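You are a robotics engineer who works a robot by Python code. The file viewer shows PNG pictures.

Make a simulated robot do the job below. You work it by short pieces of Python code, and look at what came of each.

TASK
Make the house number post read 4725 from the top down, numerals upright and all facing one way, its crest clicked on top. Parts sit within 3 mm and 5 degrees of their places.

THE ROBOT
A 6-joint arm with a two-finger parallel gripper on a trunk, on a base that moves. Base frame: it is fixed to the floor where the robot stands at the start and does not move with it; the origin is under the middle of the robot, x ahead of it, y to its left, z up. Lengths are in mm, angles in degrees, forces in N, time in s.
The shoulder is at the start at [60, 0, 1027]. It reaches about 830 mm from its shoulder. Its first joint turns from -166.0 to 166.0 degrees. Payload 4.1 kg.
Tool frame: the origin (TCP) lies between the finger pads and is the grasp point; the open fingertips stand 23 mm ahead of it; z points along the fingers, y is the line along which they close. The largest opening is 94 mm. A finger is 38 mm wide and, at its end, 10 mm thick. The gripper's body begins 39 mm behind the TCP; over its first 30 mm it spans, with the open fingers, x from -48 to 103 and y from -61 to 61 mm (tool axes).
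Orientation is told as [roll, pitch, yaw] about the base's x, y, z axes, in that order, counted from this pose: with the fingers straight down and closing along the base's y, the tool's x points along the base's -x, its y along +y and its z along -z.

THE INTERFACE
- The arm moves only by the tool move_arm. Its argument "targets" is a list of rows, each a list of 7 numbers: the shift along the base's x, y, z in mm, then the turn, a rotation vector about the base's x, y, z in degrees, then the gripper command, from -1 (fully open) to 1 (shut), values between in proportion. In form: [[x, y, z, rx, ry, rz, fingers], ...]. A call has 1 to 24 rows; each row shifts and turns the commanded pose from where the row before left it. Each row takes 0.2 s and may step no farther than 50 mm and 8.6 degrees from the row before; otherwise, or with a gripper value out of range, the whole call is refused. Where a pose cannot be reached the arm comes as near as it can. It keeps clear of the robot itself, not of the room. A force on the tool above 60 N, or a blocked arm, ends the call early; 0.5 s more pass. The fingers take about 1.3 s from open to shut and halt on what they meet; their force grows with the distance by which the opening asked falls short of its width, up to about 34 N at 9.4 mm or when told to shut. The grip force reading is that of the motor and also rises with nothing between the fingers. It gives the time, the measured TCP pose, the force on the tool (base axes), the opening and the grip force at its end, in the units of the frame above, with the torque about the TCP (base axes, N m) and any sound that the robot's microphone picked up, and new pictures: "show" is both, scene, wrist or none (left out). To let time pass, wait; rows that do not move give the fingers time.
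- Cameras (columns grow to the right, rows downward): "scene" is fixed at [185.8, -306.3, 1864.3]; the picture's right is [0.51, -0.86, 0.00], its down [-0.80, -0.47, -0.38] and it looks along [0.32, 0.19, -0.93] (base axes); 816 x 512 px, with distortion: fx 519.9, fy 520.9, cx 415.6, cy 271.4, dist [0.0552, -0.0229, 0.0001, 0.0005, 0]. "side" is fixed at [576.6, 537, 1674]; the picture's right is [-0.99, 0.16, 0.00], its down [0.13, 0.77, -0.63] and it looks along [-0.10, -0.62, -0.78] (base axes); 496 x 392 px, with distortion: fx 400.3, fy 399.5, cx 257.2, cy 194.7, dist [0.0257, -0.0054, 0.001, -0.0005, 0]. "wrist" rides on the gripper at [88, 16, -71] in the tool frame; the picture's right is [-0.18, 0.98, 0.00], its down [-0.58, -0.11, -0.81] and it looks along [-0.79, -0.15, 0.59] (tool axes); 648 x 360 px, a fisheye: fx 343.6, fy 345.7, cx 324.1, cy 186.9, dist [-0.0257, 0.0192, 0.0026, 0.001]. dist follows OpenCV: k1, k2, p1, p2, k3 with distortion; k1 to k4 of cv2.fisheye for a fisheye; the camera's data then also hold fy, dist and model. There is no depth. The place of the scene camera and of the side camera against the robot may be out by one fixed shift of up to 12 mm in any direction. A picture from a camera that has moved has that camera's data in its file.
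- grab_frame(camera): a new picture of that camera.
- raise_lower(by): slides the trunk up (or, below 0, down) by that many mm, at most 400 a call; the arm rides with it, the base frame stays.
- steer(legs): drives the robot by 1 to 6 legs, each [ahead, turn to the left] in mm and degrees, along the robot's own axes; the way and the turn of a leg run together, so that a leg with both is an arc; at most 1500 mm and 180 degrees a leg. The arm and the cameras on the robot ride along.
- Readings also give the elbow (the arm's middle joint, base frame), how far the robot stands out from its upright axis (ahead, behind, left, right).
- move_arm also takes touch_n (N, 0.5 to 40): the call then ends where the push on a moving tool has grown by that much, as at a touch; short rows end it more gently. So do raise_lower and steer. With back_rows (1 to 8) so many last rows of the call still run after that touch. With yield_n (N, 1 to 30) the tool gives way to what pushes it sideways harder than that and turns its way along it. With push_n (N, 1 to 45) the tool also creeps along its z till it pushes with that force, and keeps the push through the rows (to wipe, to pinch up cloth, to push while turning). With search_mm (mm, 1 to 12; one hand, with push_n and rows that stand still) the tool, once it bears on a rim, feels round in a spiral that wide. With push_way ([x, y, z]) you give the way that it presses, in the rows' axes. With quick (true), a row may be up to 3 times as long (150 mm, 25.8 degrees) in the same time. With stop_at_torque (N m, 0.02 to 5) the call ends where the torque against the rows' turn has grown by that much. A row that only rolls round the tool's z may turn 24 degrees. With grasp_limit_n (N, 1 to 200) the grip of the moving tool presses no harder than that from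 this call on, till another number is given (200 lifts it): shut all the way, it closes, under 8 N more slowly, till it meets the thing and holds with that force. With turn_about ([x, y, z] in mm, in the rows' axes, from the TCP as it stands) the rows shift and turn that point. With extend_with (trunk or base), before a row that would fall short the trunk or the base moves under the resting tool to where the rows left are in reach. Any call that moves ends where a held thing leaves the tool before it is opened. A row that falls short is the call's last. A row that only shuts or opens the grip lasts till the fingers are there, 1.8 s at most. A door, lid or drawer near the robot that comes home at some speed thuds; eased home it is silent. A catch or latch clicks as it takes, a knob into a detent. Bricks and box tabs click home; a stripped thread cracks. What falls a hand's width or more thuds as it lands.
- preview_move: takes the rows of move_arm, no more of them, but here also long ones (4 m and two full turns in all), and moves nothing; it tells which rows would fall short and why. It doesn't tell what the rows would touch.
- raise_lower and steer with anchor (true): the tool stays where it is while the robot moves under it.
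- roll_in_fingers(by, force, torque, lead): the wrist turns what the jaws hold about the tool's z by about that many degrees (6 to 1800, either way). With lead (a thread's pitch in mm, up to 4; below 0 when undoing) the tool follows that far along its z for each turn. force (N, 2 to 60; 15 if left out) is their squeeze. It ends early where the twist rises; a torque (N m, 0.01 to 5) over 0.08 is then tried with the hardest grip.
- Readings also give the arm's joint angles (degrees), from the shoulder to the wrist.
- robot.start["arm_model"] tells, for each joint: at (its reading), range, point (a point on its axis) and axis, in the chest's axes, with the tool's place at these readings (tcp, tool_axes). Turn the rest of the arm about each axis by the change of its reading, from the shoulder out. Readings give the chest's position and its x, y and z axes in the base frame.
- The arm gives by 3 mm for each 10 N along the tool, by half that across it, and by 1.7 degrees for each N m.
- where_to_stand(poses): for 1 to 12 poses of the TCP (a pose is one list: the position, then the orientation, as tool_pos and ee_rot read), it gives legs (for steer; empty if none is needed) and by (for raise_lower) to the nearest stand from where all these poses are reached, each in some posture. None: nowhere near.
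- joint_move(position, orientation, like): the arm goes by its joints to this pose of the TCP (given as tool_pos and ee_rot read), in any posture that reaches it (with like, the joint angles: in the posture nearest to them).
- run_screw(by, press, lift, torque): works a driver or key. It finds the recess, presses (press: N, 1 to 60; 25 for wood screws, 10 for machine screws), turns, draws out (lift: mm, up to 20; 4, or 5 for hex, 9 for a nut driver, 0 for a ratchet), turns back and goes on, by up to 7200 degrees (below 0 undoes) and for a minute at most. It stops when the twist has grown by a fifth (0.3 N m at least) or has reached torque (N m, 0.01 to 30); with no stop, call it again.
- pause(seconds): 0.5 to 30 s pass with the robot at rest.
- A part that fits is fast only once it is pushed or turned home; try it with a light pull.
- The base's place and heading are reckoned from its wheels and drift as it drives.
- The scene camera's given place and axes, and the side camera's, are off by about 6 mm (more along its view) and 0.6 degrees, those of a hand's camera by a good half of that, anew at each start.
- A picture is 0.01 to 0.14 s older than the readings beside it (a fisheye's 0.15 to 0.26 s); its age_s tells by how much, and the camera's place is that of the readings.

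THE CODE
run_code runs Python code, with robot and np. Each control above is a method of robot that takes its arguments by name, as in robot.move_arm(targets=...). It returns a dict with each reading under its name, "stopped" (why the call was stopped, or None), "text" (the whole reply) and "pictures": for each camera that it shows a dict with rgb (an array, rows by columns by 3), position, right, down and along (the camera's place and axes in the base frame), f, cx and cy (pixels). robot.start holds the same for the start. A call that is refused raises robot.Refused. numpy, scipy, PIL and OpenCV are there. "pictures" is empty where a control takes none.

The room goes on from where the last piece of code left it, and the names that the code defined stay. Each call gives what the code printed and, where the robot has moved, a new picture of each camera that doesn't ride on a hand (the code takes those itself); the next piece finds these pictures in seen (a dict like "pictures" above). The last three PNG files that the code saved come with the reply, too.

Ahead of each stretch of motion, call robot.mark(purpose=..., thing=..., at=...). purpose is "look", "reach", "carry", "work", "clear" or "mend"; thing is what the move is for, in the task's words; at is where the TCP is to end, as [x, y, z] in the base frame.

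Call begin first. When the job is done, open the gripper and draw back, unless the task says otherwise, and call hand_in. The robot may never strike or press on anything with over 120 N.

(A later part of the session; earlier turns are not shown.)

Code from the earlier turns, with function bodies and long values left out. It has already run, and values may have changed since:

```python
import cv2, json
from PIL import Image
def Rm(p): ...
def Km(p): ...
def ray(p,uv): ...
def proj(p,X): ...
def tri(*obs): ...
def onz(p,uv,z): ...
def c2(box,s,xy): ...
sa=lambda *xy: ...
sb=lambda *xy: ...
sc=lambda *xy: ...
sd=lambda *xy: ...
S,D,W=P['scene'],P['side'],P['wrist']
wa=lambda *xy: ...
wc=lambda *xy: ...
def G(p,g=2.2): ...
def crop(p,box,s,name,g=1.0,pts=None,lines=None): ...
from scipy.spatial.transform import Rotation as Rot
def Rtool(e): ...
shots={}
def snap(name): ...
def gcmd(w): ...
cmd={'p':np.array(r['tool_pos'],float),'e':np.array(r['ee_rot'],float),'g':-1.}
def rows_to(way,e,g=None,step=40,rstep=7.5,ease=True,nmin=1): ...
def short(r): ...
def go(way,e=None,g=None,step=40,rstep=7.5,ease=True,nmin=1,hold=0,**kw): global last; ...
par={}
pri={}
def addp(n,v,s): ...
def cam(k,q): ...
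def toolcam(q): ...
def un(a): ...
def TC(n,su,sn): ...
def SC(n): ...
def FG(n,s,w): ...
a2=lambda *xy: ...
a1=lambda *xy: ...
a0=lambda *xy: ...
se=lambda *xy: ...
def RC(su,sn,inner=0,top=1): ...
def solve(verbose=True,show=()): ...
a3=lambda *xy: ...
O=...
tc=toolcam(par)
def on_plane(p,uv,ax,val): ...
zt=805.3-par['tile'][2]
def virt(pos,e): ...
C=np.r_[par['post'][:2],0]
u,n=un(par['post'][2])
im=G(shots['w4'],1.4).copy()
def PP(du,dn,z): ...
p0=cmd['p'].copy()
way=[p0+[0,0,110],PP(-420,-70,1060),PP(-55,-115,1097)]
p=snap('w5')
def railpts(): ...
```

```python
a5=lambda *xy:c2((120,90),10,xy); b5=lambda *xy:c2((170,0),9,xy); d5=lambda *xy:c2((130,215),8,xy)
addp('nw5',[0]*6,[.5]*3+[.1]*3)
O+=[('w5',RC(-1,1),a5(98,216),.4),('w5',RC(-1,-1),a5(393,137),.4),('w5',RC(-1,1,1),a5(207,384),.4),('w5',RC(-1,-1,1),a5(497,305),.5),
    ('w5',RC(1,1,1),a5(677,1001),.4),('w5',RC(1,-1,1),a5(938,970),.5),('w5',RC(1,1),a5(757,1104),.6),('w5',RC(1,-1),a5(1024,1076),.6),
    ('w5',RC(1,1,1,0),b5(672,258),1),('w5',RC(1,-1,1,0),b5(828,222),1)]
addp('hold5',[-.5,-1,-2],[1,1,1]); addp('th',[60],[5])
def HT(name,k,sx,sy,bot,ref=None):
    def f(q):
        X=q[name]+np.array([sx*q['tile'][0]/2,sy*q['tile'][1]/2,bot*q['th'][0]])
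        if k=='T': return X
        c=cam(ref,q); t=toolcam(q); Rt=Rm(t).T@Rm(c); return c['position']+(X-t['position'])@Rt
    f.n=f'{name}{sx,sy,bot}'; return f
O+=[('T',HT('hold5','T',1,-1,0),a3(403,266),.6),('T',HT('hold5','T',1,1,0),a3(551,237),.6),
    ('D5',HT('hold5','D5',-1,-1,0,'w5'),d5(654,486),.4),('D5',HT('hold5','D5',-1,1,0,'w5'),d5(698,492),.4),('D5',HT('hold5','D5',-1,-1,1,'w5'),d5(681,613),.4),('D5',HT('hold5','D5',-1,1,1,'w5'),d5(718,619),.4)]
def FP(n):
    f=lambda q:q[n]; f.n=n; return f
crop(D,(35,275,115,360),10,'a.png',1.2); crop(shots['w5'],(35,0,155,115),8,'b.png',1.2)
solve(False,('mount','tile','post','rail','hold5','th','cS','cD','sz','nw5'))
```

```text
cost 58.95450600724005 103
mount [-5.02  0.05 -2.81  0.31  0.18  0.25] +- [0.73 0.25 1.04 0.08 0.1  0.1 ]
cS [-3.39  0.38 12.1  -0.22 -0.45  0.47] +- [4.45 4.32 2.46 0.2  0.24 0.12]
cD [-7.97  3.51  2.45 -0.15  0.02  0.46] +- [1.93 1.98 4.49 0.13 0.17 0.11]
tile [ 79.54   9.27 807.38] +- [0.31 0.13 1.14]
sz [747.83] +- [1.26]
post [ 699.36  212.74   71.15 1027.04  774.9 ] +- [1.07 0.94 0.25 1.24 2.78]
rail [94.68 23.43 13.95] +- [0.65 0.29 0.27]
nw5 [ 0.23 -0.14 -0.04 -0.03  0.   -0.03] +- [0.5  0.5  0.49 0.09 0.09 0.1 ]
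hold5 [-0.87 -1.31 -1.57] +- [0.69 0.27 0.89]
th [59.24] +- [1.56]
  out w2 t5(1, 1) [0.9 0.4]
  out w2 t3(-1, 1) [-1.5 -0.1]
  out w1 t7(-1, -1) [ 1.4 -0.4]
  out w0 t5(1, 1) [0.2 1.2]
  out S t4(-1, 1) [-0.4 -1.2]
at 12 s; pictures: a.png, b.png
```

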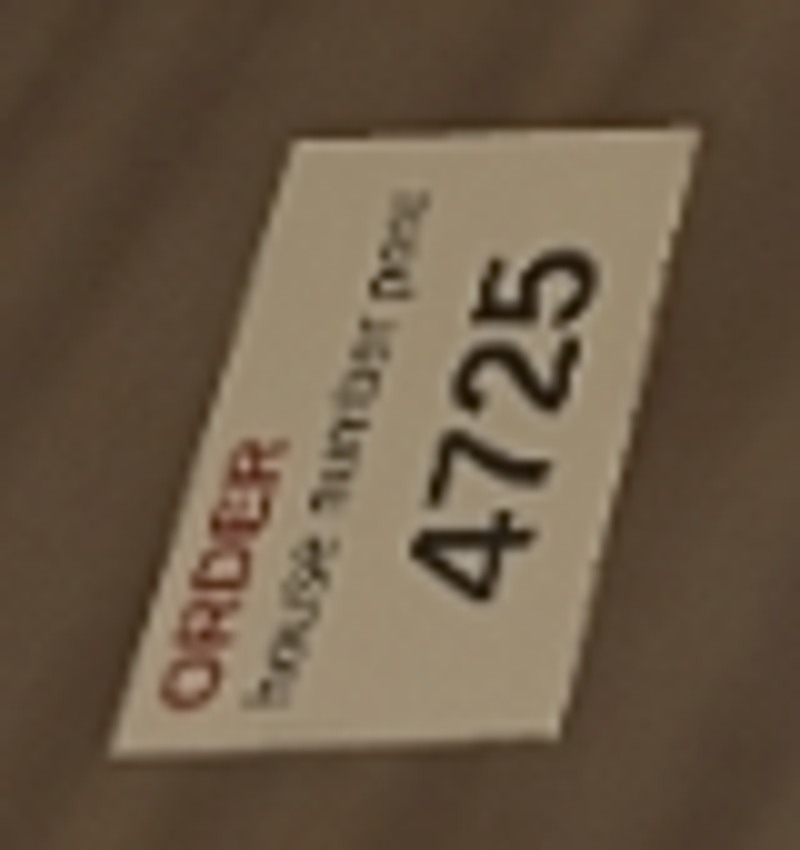

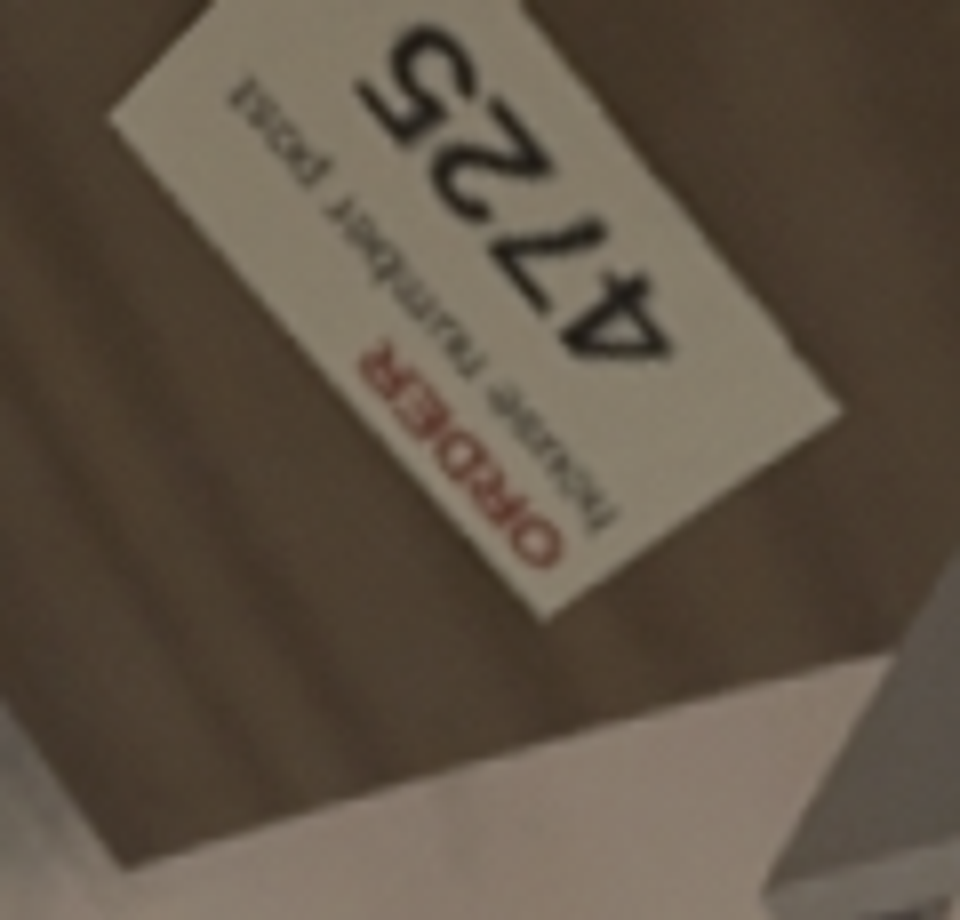

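```python
cd_=lambda *xy:c2((35,275),10,xy); cw=lambda *xy:c2((35,0),8,xy)
addp('tz',[738],[30])
def CP(n):
    f=lambda q:np.r_[q[n],q['tz']]; f.n=n; return f
for nme,s_,d_,w_ in [('kTL',sb(890,227),cd_(108,759),cw(545,625)),('kTR',sb(1163,403),cd_(294,140),cw(106,117)),('kBL',sb(749,377),cd_(560,739),cw(846,410)),('kBR',sb(1026,559),cd_(703,125),None)]:
    addp(nme,onz(S,s_,738)[:2],[40,40]); O+=[('S',CP(nme),s_,.3),('D',CP(nme),d_,.3)]+([('w5',CP(nme),w_,.3)] if w_ is not None else [])
solve(False,('mount','tile','post','rail','hold5','th','cS','cD','sz','tz','nw5'))
C=np.r_[par['post'][:2],0]; u,n=un(par['post'][2])
go([PP(-36,-32,1099)],[0,0,par['post'][2]],step=35)
p=snap('w6'); addp('nw6',[0]*6,[.5]*3+[.1]*3)
crop(cam('w6',par),(190,0,350,120),8,'a.png',1.3,pts=railpts())
```

```text
cost 62.133684075284236 114
mount [-4.91  0.06 -2.97  0.3   0.21  0.26] +- [0.71 0.24 1.03 0.08 0.1  0.09]
cS [-0.74  1.66 12.95 -0.28 -0.31  0.45] +- [2.61 3.61 1.97 0.17 0.14 0.11]
cD [-9.03  4.6   5.78 -0.09 -0.06  0.46] +- [1.52 1.74 3.44 0.11 0.11 0.1 ]
tile [ 79.61   9.29 807.28] +- [0.3  0.13 1.14]
sz [747.7] +- [1.23]
post [ 699.93  212.82   71.16 1026.43  772.99] +- [0.91 0.95 0.24 1.15 2.36]
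rail [94.98 23.51 14.  ] +- [0.59 0.28 0.27]
nw5 [ 0.22 -0.18 -0.05 -0.05  0.02 -0.04] +- [0.5  0.5  0.49 0.09 0.09 0.09]
hold5 [-0.88 -1.35 -1.47] +- [0.69 0.26 0.89]
th [59.88] +- [1.5]
tz [740.23] +- [2.09]
  out w2 t5(1, 1) [0.8 0.4]
  out w2 t3(-1, 1) [-1.5 -0.1]
  out w1 t7(-1, -1) [ 1.4 -0.4]
  out w0 t5(1, 1) [0.2 1.2]
time: 13.6 | tool_pos: [658.4, 189.0, 1097.3] | ee_rot: [0.0, 0.1, 71.3] | force: [1.0, 0.3, -1.8] | ft_torque: [-0.01, 0.01, 0.01] | width: 12.1 | gripper_force: 34.3 | joint angles: [-47.9, 27.5, 0.0, 70.7, -0.1, 81.9, -44.0] | joints allow a turn about the tool's z of: [210.0, -120.0] | trunk travel left (down, up): [-457.0, 133.0]
at 14 s; pictures: scene, side, a.png
```

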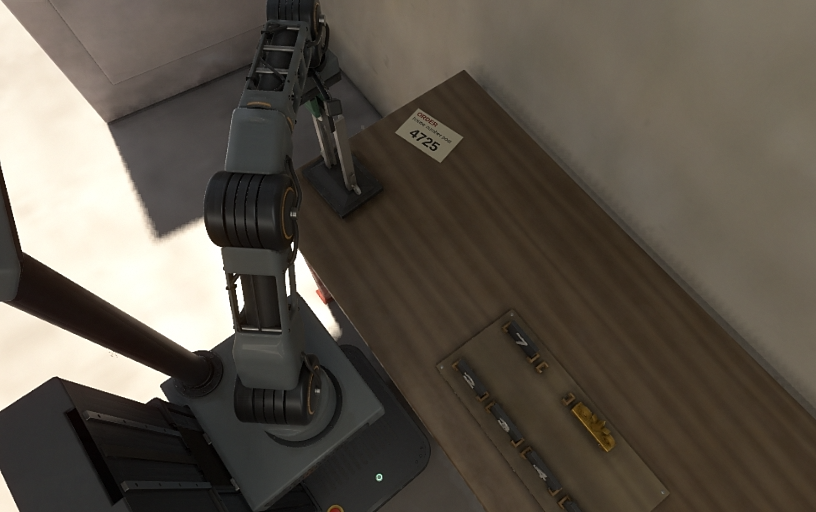

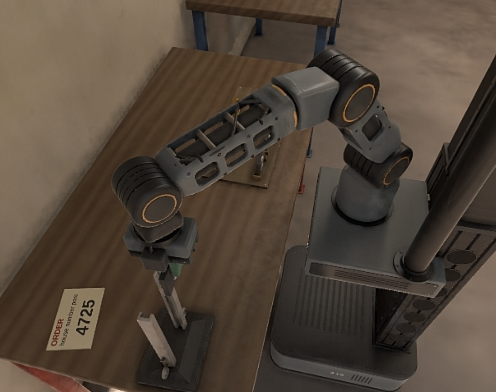

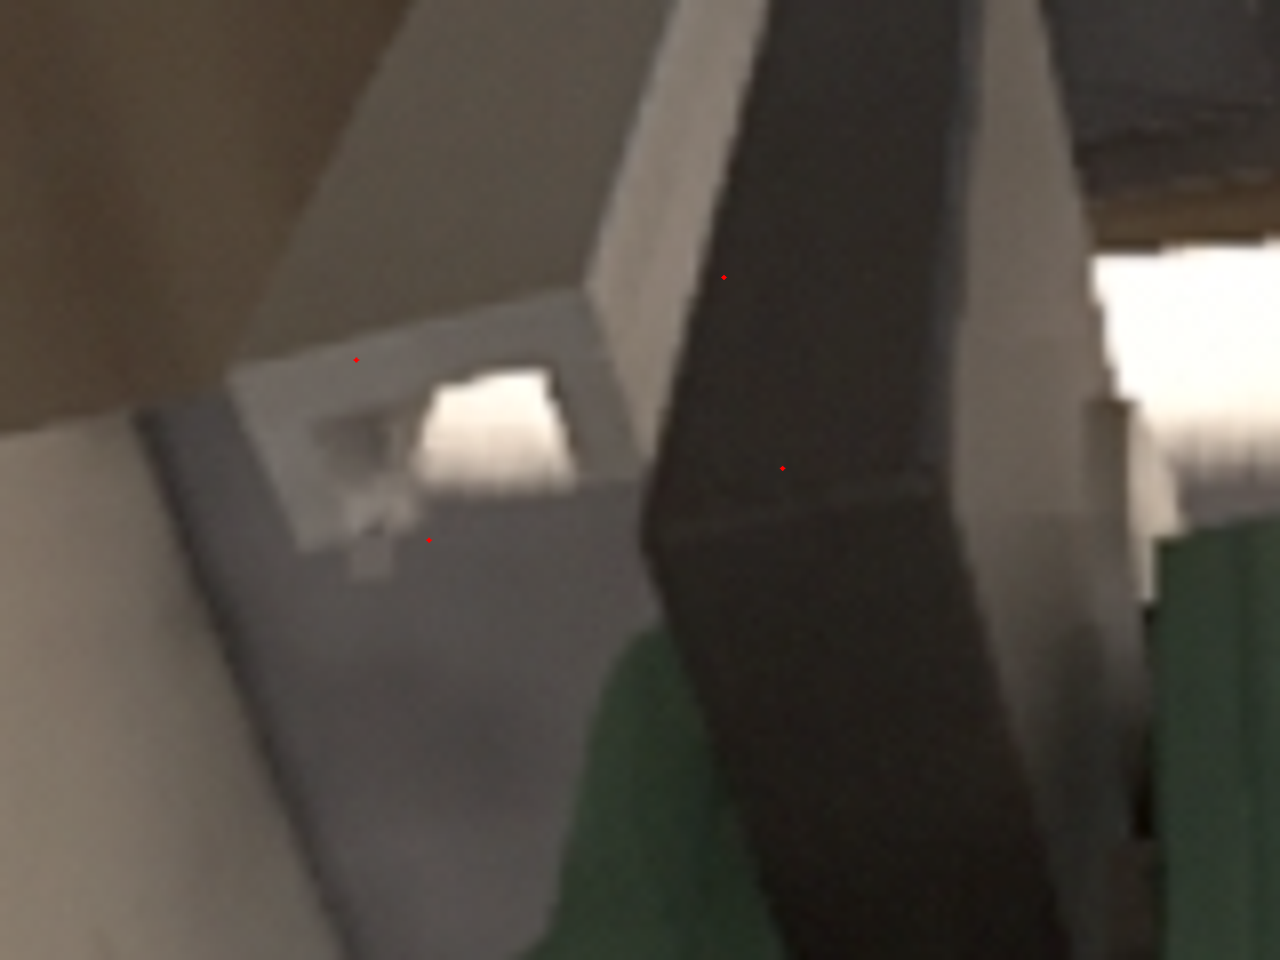

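```python
p=snap('w6b'); addp('nw6b',[0]*6,[.5]*3+[.1]*3)
for k in shots:
    if k[0]=='w': print(k,shots[k]['age_s'],shots[k]['position'],shots[k]['along'])
crop(cam('w6b',par),(190,0,350,120),8,'a.png',1.3,pts=railpts())
g=robot.grab_frame(camera='wrist'); print(g['text'],g['taken'])
```

```text
w0 0.208 [  25.5 -358.8 1116.4] [ 0.69   -0.4183 -0.5907]
w1 0.212 [ 291.7 -511.  1004.7] [ 0.7171  0.3717 -0.5896]
w2 0.226 [ 443.1 -554.4  927.9] [ 0.4439  0.6724 -0.5923]
w3 0.225 [ 465.  -534.1  875.9] [ 0.4454  0.6717 -0.592 ]
w4 0.223 [ 465.5 -534.3  875.7] [ 0.4386  0.6766 -0.5914]
w5 0.218 [ 531.3  116.2 1167.4] [ 0.3948  0.6999 -0.5952]
w6 0.233 [ 615.   110.7 1169.8] [ 0.3939  0.7002 -0.5954]
w6b 0.233 [ 615.   110.7 1169.8] [ 0.3939  0.7002 -0.5954]
taken
at 14 s; pictures: a.png
```

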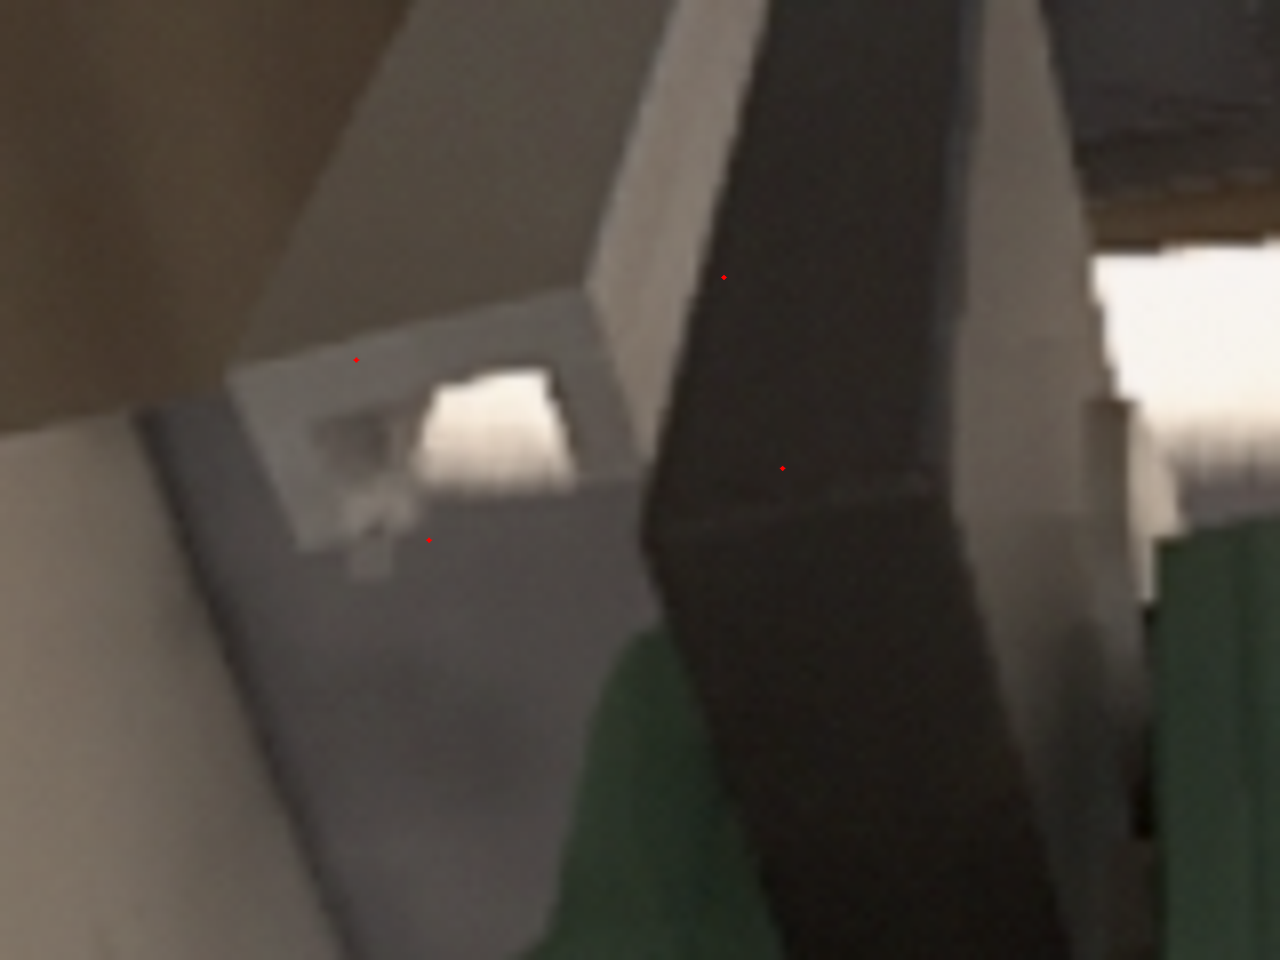

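```python
last=robot.pause(seconds=0.5); print(short(last))
p=snap('w6b'); print(p['age_s'],p['position'],p['along'])
crop(cam('w6b',par),(190,0,350,120),8,'a.png',1.3,pts=railpts())
shots['D6']=robot.grab_frame(camera='side')['pictures']['side']
crop(cam('D6',par),(120,215,230,345),8,'c.png',1.5,pts=railpts()+[HT('hold5','D6',-1,sy,b,'w6b')(par) for sy in (-1,1) for b in (0,1)])
```

```text
time: 14.1 | tool_pos: [657.4, 187.8, 1097.8] | ee_rot: [-0.1, 0.1, 71.3] | force: [0.8, -0.2, -1.4] | mean force: [-0.38, -0.1, -1.51] | ft_torque: [0.0, -0.03, -0.01] | width: 12.1 | gripper_force: 34.1 | joint angles: [-47.9, 27.4, 0.0, 70.9, -0.2, 81.8, -43.9] | trunk travel left (down, up): [-457.0, 133.0]
0.209 [ 612.9  110.5 1169.9] [ 0.395   0.7019 -0.5926]
at 14 s; pictures: scene, side, a.png, c.png
```

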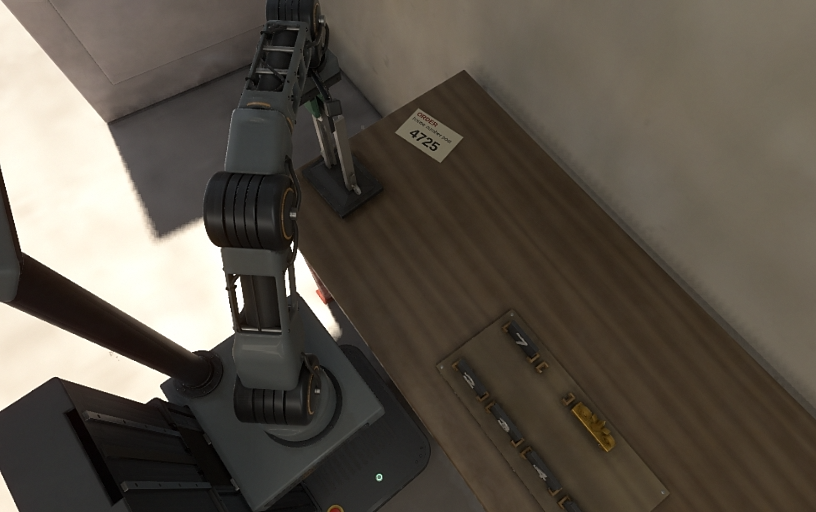

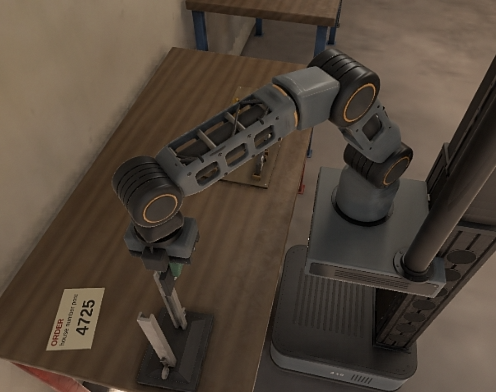

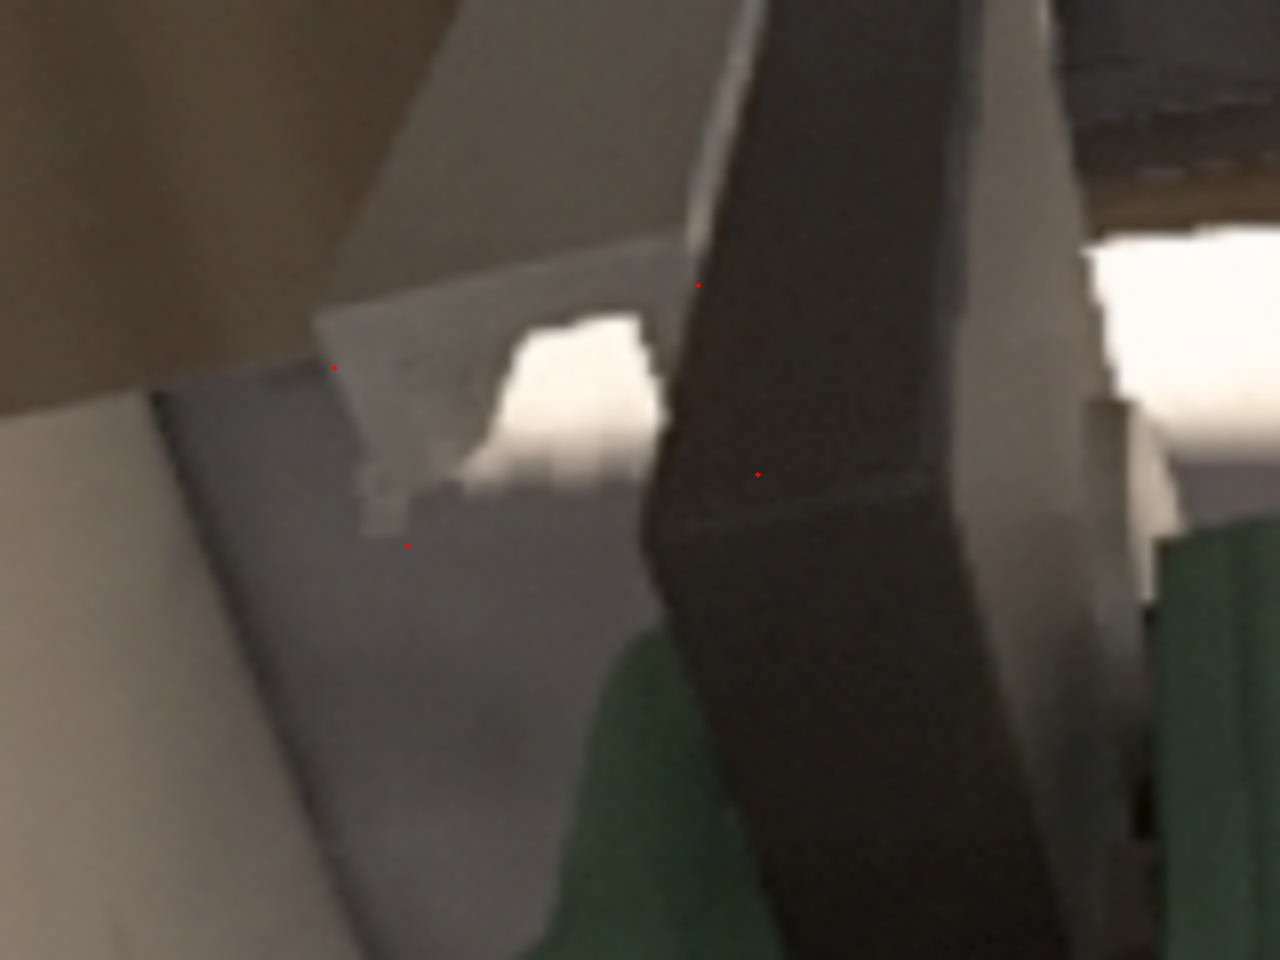

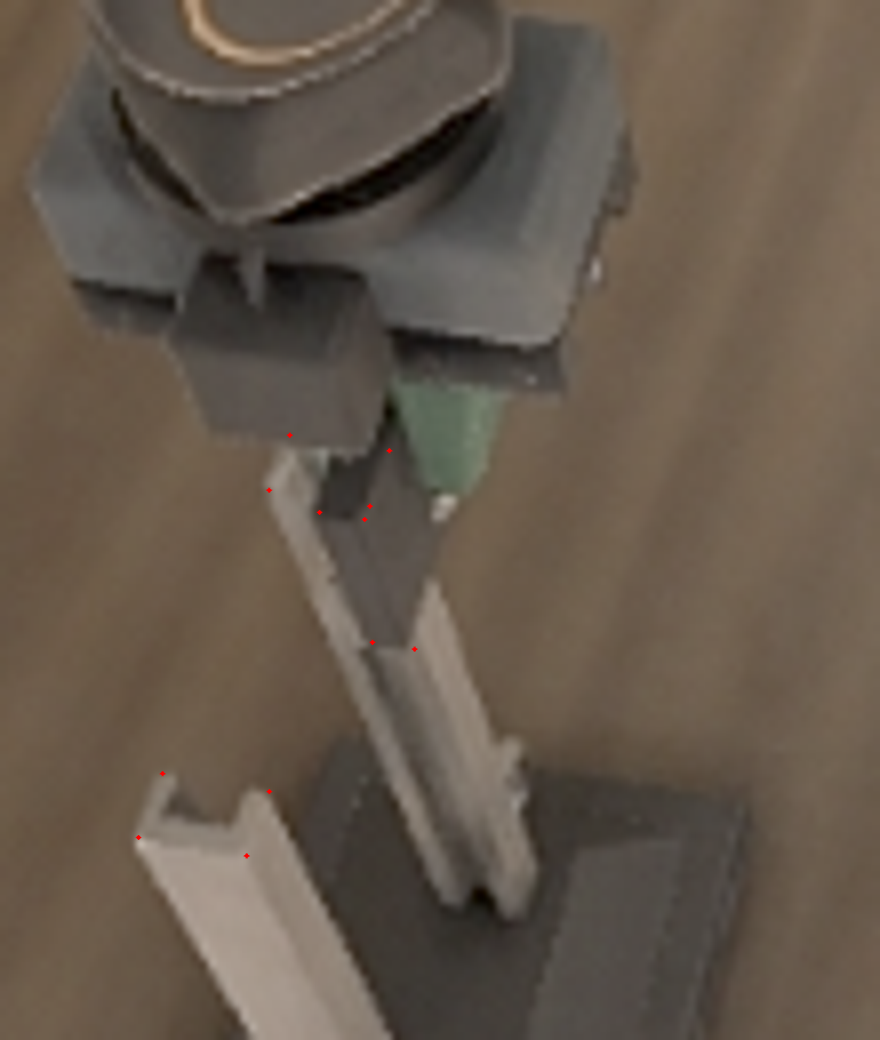

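```python
def unit(v): v=np.array(v,float); return v/np.linalg.norm(v)
LAG={'w1':(unit([268,-64,-110]),58.6/297),'w2':(unit([43,-1,-42]),29/148),'w3':(np.array([0,0,-1.]),0),'w5':(unit(365*u-45*n+[0,0,37]),4.2/800),'w6':(unit(shots['w6']['tool_pos']-shots['w5']['tool_pos']),0),'w0':(unit([.94,-.35,0]),0)}
for k in LAG: addp('lag'+k,[2 if k!='w0' else 0],[4 if k!='w0' else 1])
cam0=cam
def cam(k,q):
    p=cam0(k,q)
    if k in LAG:
        d,yw=LAG[k]; l=q['lag'+k][0]; Z=Rot.from_euler('z',-yw*l,degrees=True).as_matrix(); t=shots[k]['tool_pos']
        p['position']=t-l*d+Z@(p['position']-t); p['right'],p['down'],p['along']=Rm(p)@Z.T
    return p
a6=lambda *xy:c2((190,0),8,xy); d6=lambda *xy:c2((120,215),8,xy)
for k in shots:
    if 'n'+k in par: pri['n'+k]=(np.zeros(6),np.array([.6]*3+[.1]*3))
O+=[('w6',RC(-1,1),a6(224,373),.4),('w6',RC(-1,-1),a6(585,286),.4),('w6',RC(-1,1,1),a6(301,556),.5),
    ('w6b',RC(-1,1),a6(312,316),.4),('w6b',RC(-1,-1),a6(686,230),.6),
    ('D6',HT('hold5','D6',-1,-1,0,'w6b'),d6(317,515),.5),('D6',HT('hold5','D6',-1,1,0,'w6b'),d6(362,521),.5),('D6',HT('hold5','D6',-1,-1,1,'w6b'),d6(371,644),.5),('D6',HT('hold5','D6',-1,1,1,'w6b'),d6(409,650),.5),
    ('T',HT('hold5','T',1,-1,0),a6(641,538),.4),('T',HT('hold5','T',1,1,0),a6(946,478),.5)]
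# the side picture of the w5 stop was taken with the pose as read
O=[o if not(o[0]=='D5') else (o[0],o[1],o[2],1.0) for o in O]
shots['w5r']=shots['w5']
O=[o for o in O if o[0]!='D5']+[('D5',HT('hold5','D5',-1,sy,b,'w5r'),uv,.6) for sy,b,uv in [(-1,0,d5(654,486)),(1,0,d5(698,492)),(-1,1,d5(681,613)),(1,1,d5(718,619))]]
solve(False,('mount','tile','post','rail','hold5','th','cS','cD','sz','tz','nw5','nw6','nw6b','t5','t2','t7','t4','fT','fF')+tuple('lag'+k for k in LAG))
```

```text
cost 61.54878820086881 125
mount [-5.93 -0.15 -1.31  0.27  0.15  0.18] +- [0.74 0.25 1.   0.08 0.11 0.1 ]
cS [ 0.26  1.18  8.02 -0.25 -0.31  0.43] +- [2.63 3.62 1.94 0.17 0.14 0.1 ]
cD [-9.55  2.02  3.74 -0.05 -0.06  0.46] +- [1.41 1.53 3.19 0.1  0.11 0.09]
tile [ 79.22   9.26 806.73] +- [0.31 0.12 1.2 ]
t5 [ 513.98 -458.5    66.91] +- [0.68 0.71 0.25]
t7 [ 556.41 -356.59   67.61] +- [0.82 0.85 0.78]
t2 [ 426.34 -303.17   68.42] +- [0.78 0.92 0.78]
t4 [ 342.21 -506.49   67.61] +- [0.94 0.82 0.76]
sz [747.5] +- [1.3]
fT [17.93  1.   24.85] +- [0.78 0.19 1.11]
fF [-17.2    0.13  23.01] +- [1.3  0.57 1.33]
post [ 699.37  210.61   71.17 1024.73  771.7 ] +- [0.69 0.82 0.21 1.08 2.31]
rail [95.28 23.67 14.14] +- [0.56 0.2  0.22]
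nw5 [ 0.04 -0.07  0.25 -0.02  0.01 -0.01] +- [0.49 0.59 0.54 0.09 0.08 0.09]
hold5 [-0.42 -0.92 -2.27] +- [0.69 0.24 0.86]
th [59.45] +- [1.35]
tz [739.] +- [1.98]
nw6 [-0.11 -0.05 -0.21 -0.01  0.02  0.  ] +- [0.6  0.47 0.57 0.1  0.1  0.1 ]
nw6b [ 0.23  0.13 -0.09 -0.01 -0.02  0.01] +- [0.45 0.41 0.51 0.1  0.1  0.1 ]
lagw1 [0.57] +- [1.49]
lagw2 [0.44] +- [0.84]
lagw3 [0.3] +- [1.33]
lagw5 [3.93] +- [0.86]
lagw6 [8.19] +- [0.87]
lagw0 [0.27] +- [0.86]
  out w2 t5(1, 1) [0.8 0.3]
  out w2 t3(-1, 1) [-1.5 -0.2]
  out w1 t5(1, -1) [0.4 1. ]
  out w1 t7(-1, -1) [ 1.4 -0.4]
  out w0 t5(1, 1) [0.2 1.1]
at 14 s; pictures: none, as the robot has not moved
```

```python
C=np.r_[par['post'][:2],0]; YP=par['post'][2]; u,n=un(YP)
h=par['hold5']; du,dn=h[0],h[1]
go([PP(du,dn,1099),PP(du,dn,1089)],[0,0,YP],step=25)
r=go([PP(du,dn,1060)],step=10,ease=False,touch_n=5)
p=snap('w7'); crop(p,(170,0,470,240),4,'a.png',1.5)
shots['D7']=robot.grab_frame(camera='side')['pictures']['side']
crop(cam('D7',par),(100,235,210,365),8,'c.png',1.5)
```

```text
time: 15.3 | tool_pos: [698.6, 209.2, 1087.4] | ee_rot: [-0.1, 0.1, 71.3] | force: [0.1, 1.2, -1.5] | ft_torque: [-0.01, -0.05, 0.02] | width: 12.1 | gripper_force: 33.9 | joint angles: [-48.0, 38.1, 0.0, 55.6, -0.2, 86.3, -43.9] | joints allow a turn about the tool's z of: [210.0, -120.0] | trunk travel left (down, up): [-457.0, 133.0]
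time: 16.8 | tool_pos: [698.3, 209.4, 1059.2] | ee_rot: [-0.1, 0.0, 71.3] | force: [0.8, 0.7, -0.3] | ft_torque: [0.08, -0.06, -0.02] | width: 12.1 | gripper_force: 33.6 | joint angles: [-48.0, 38.1, 0.0, 60.5, -0.1, 81.3, -43.8] | joints allow a turn about the tool's z of: [210.0, -120.0] | trunk travel left (down, up): [-457.0, 133.0]
at 17 s; pictures: scene, side, a.png, c.png
```

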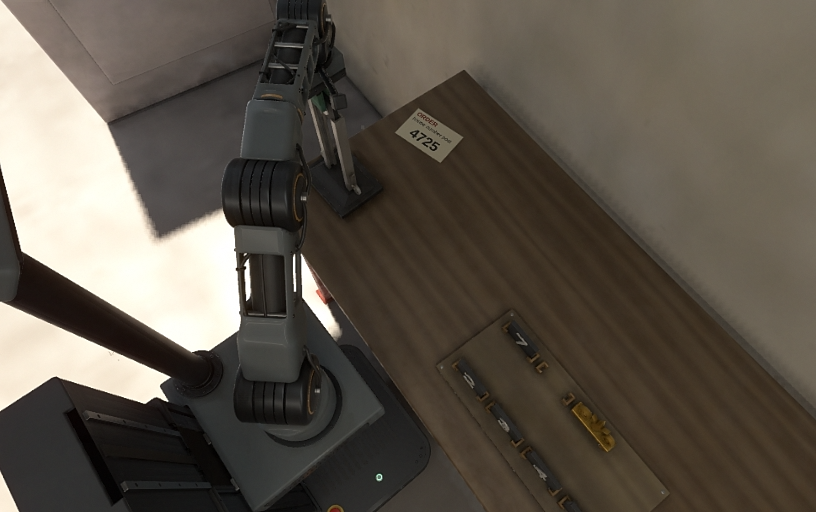

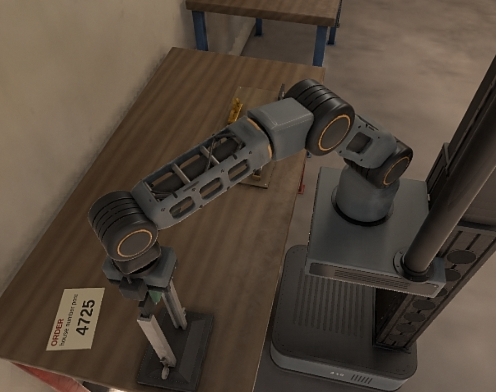

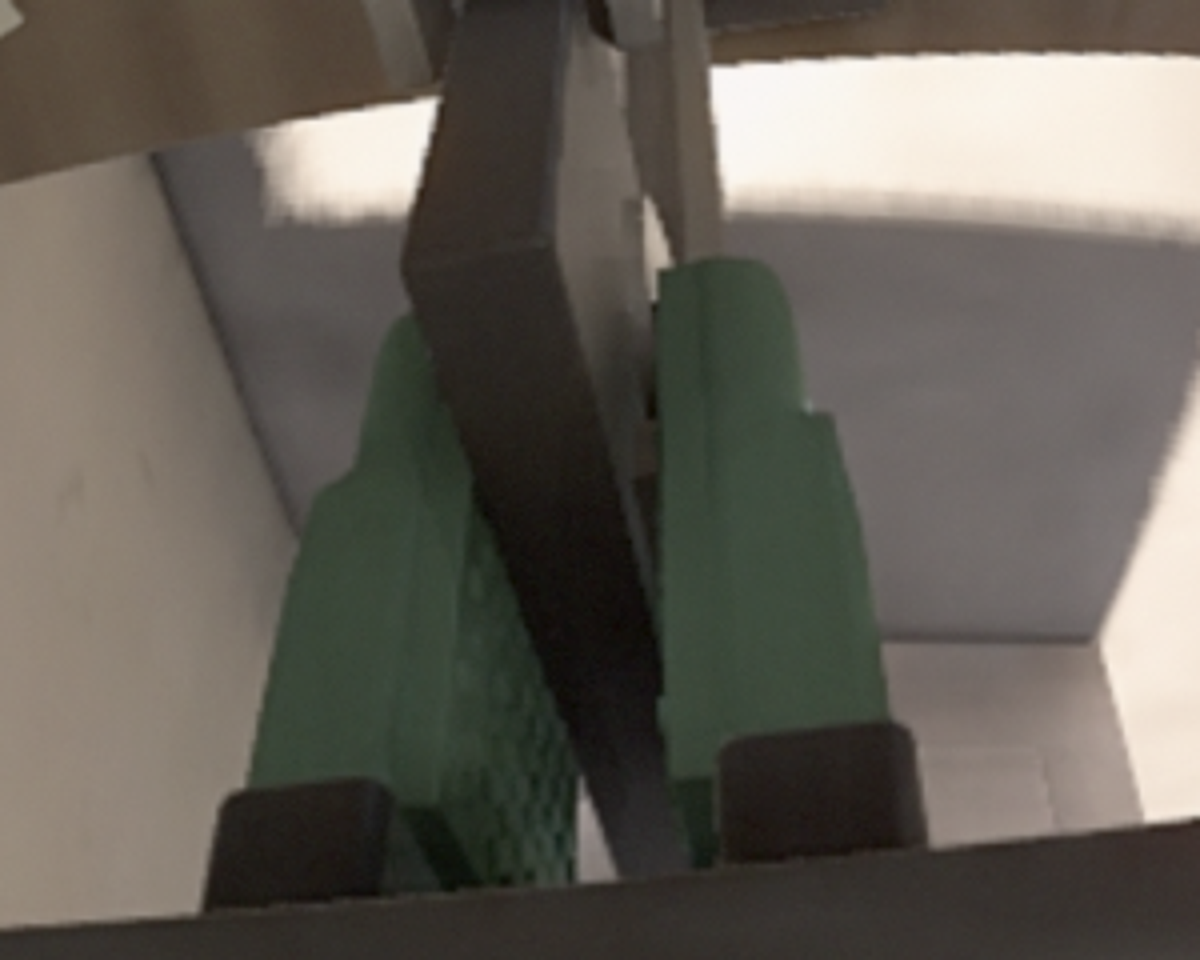

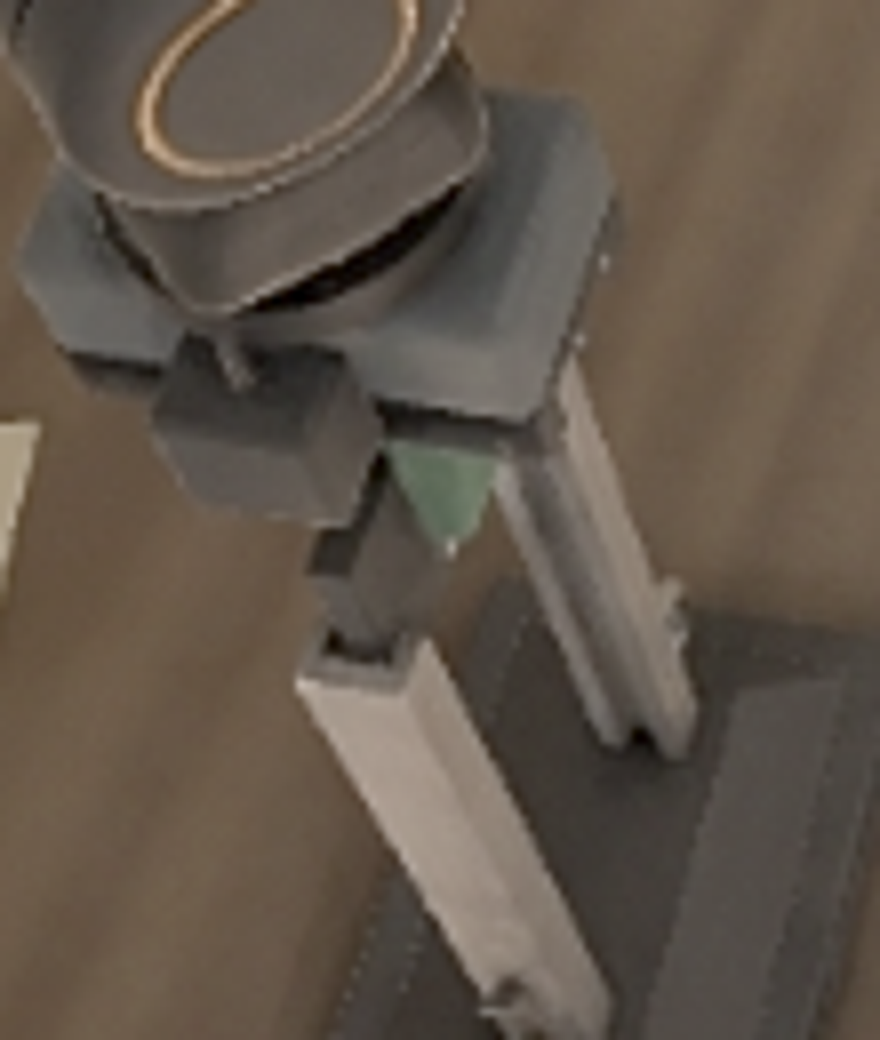

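```python
r=go([PP(du,dn,992)],step=17,ease=False,touch_n=7)
p=snap('w8'); crop(p,(170,0,470,240),4,'a.png',1.5)
```

```text
time: 19.9 | tool_pos: [698.0, 210.1, 990.3] | ee_rot: [-0.2, 0.2, 71.4] | force: [-0.1, -1.2, -1.7] | ft_torque: [0.0, -0.02, 0.01] | width: 12.1 | gripper_force: 33.9 | joint angles: [-48.1, 40.5, 0.0, 68.2, -0.2, 71.4, -43.8] | joints allow a turn about the tool's z of: [210.0, -120.0] | trunk travel left (down, up): [-457.0, 133.0]
at 20 s; pictures: scene, side, a.png
```

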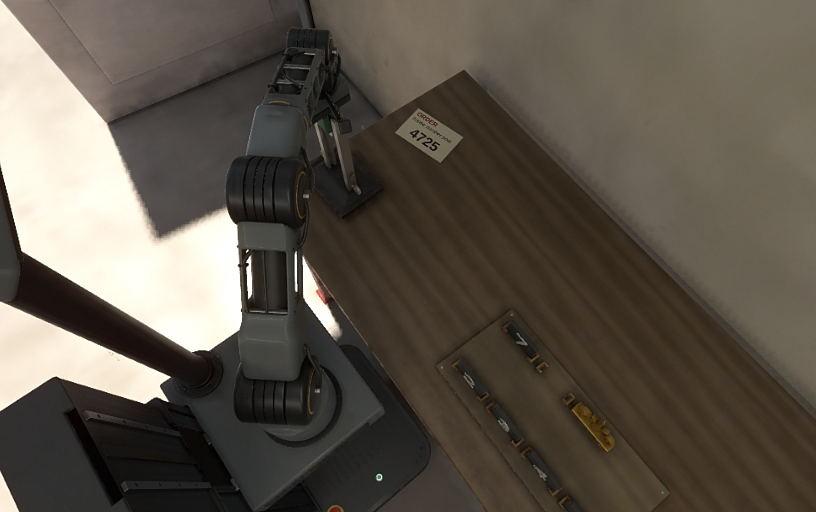

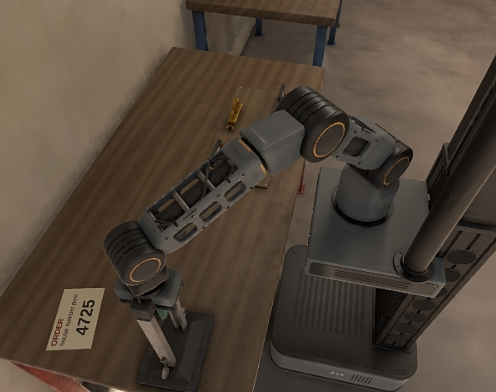

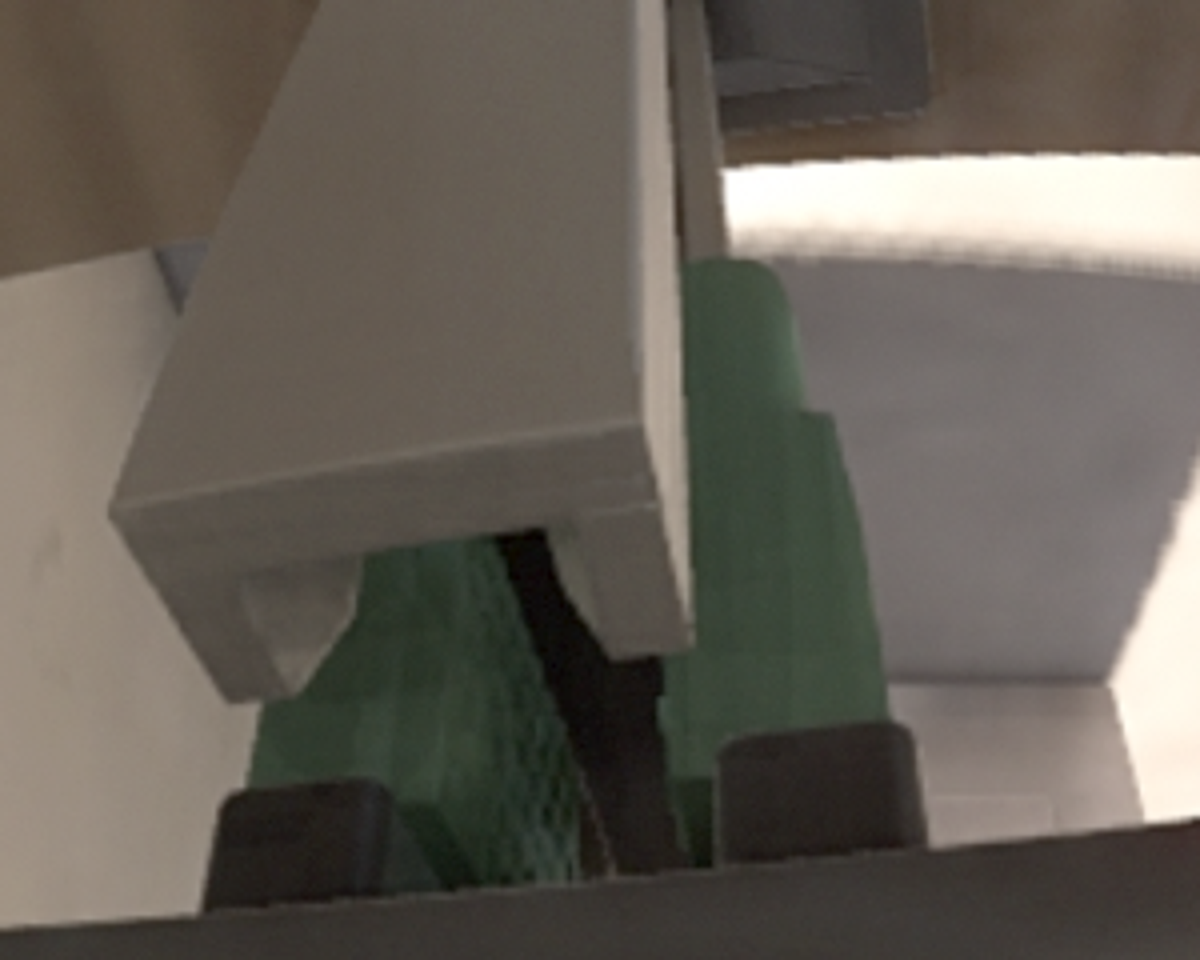

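```python
addp('nw8',[0]*6,[.6]*3+[.1]*3)
O+=[('w8',RC(-1,1),a3(107,514),.5),('w8',RC(-1,-1),a3(641,421),.5),('w8',RC(-1,1,1),a3(226,704),.5),('w8',RC(-1,-1,1),a3(693,647),.5)]
robot.mark(purpose='clear',thing='numeral tile 5',at=PP(du,dn,1075).tolist())
r=go([cmd['p']],None,gcmd(36))
solve(False,('mount','tile','post','rail','hold5','t2','nw8'))
t=par['t2']; ur,nr=un(67.3); T2=np.r_[t[:2],0]
robot.mark(purpose='reach',thing='numeral tile 2',at=[t[0],t[1],806])
go([PP(du,dn,1120),PP(-200,-50,1075),T2-12*ur+[0,0,930],T2-12*ur+[0,0,852]],[0,0,67.5],gcmd(36),step=44,hold=1)
p=snap('w9'); addp('nw9',[0]*6,[.6]*3+[.1]*3)
crop(cam('w9',par),(170,0,470,240),4,'a.png',1.7,pts=[TC('2',a,b)(par) for a in (-1,1) for b in (-1,1)])
crop(robot.grab_frame(camera='scene')['pictures']['scene'],(285,75,405,225),7,'b.png',1.5)
```

```text
time: 20.9 | tool_pos: [697.5, 209.8, 990.7] | ee_rot: [-0.2, 0.2, 71.4] | force: [0.9, 0.5, -0.5] | mean force: [0.21, 0.19, -0.63] | ft_torque: [-0.04, -0.04, 0.01] | width: 36.3 | gripper_force: 0.0 | joint angles: [-48.1, 40.4, 0.0, 68.3, -0.2, 71.4, -43.8] | joints allow a turn about the tool's z of: [210.0, -120.0] | trunk travel left (down, up): [-457.0, 133.0]
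cost 67.6652341639625 129
mount [-5.67 -0.16 -1.94  0.25  0.17  0.17] +- [0.72 0.24 0.98 0.08 0.1  0.1 ]
tile [ 79.33   9.33 806.98] +- [0.3  0.12 1.19]
t2 [ 426.22 -303.12   68.34] +- [0.78 0.92 0.77]
post [ 700.12  210.94   71.28 1023.64  769.06] +- [0.56 0.78 0.18 1.04 2.22]
rail [95.38 23.81 13.88] +- [0.51 0.2  0.15]
hold5 [-0.74 -1.13 -1.99] +- [0.69 0.23 0.85]
nw8 [-0.17 -0.12  1.44  0.02 -0.02 -0.  ] +- [0.43 0.4  0.6  0.1  0.1  0.09]
  out w2 t3(-1, 1) [-1.5 -0.2]
  out w1 t5(1, -1) [0.5 1. ]
  out w1 t7(-1, -1) [ 1.4 -0.4]
  out w0 t5(1, 1) [0.2 1.1]
time: 25.0 | tool_pos: [421.3, -315.7, 848.9] | ee_rot: [0.2, -0.1, 67.7] | force: [1.0, -0.9, 0.1] | ft_torque: [0.01, 0.02, -0.01] | width: 36.3 | gripper_force: 0.1 | joint angles: [29.9, 22.0, 0.0, 128.7, 0.2, 29.5, -118.3] | joints allow a turn about the tool's z of: [290.0, -50.0] | trunk travel left (down, up): [-457.0, 133.0]
at 25 s; pictures: scene, side, a.png, b.png
```

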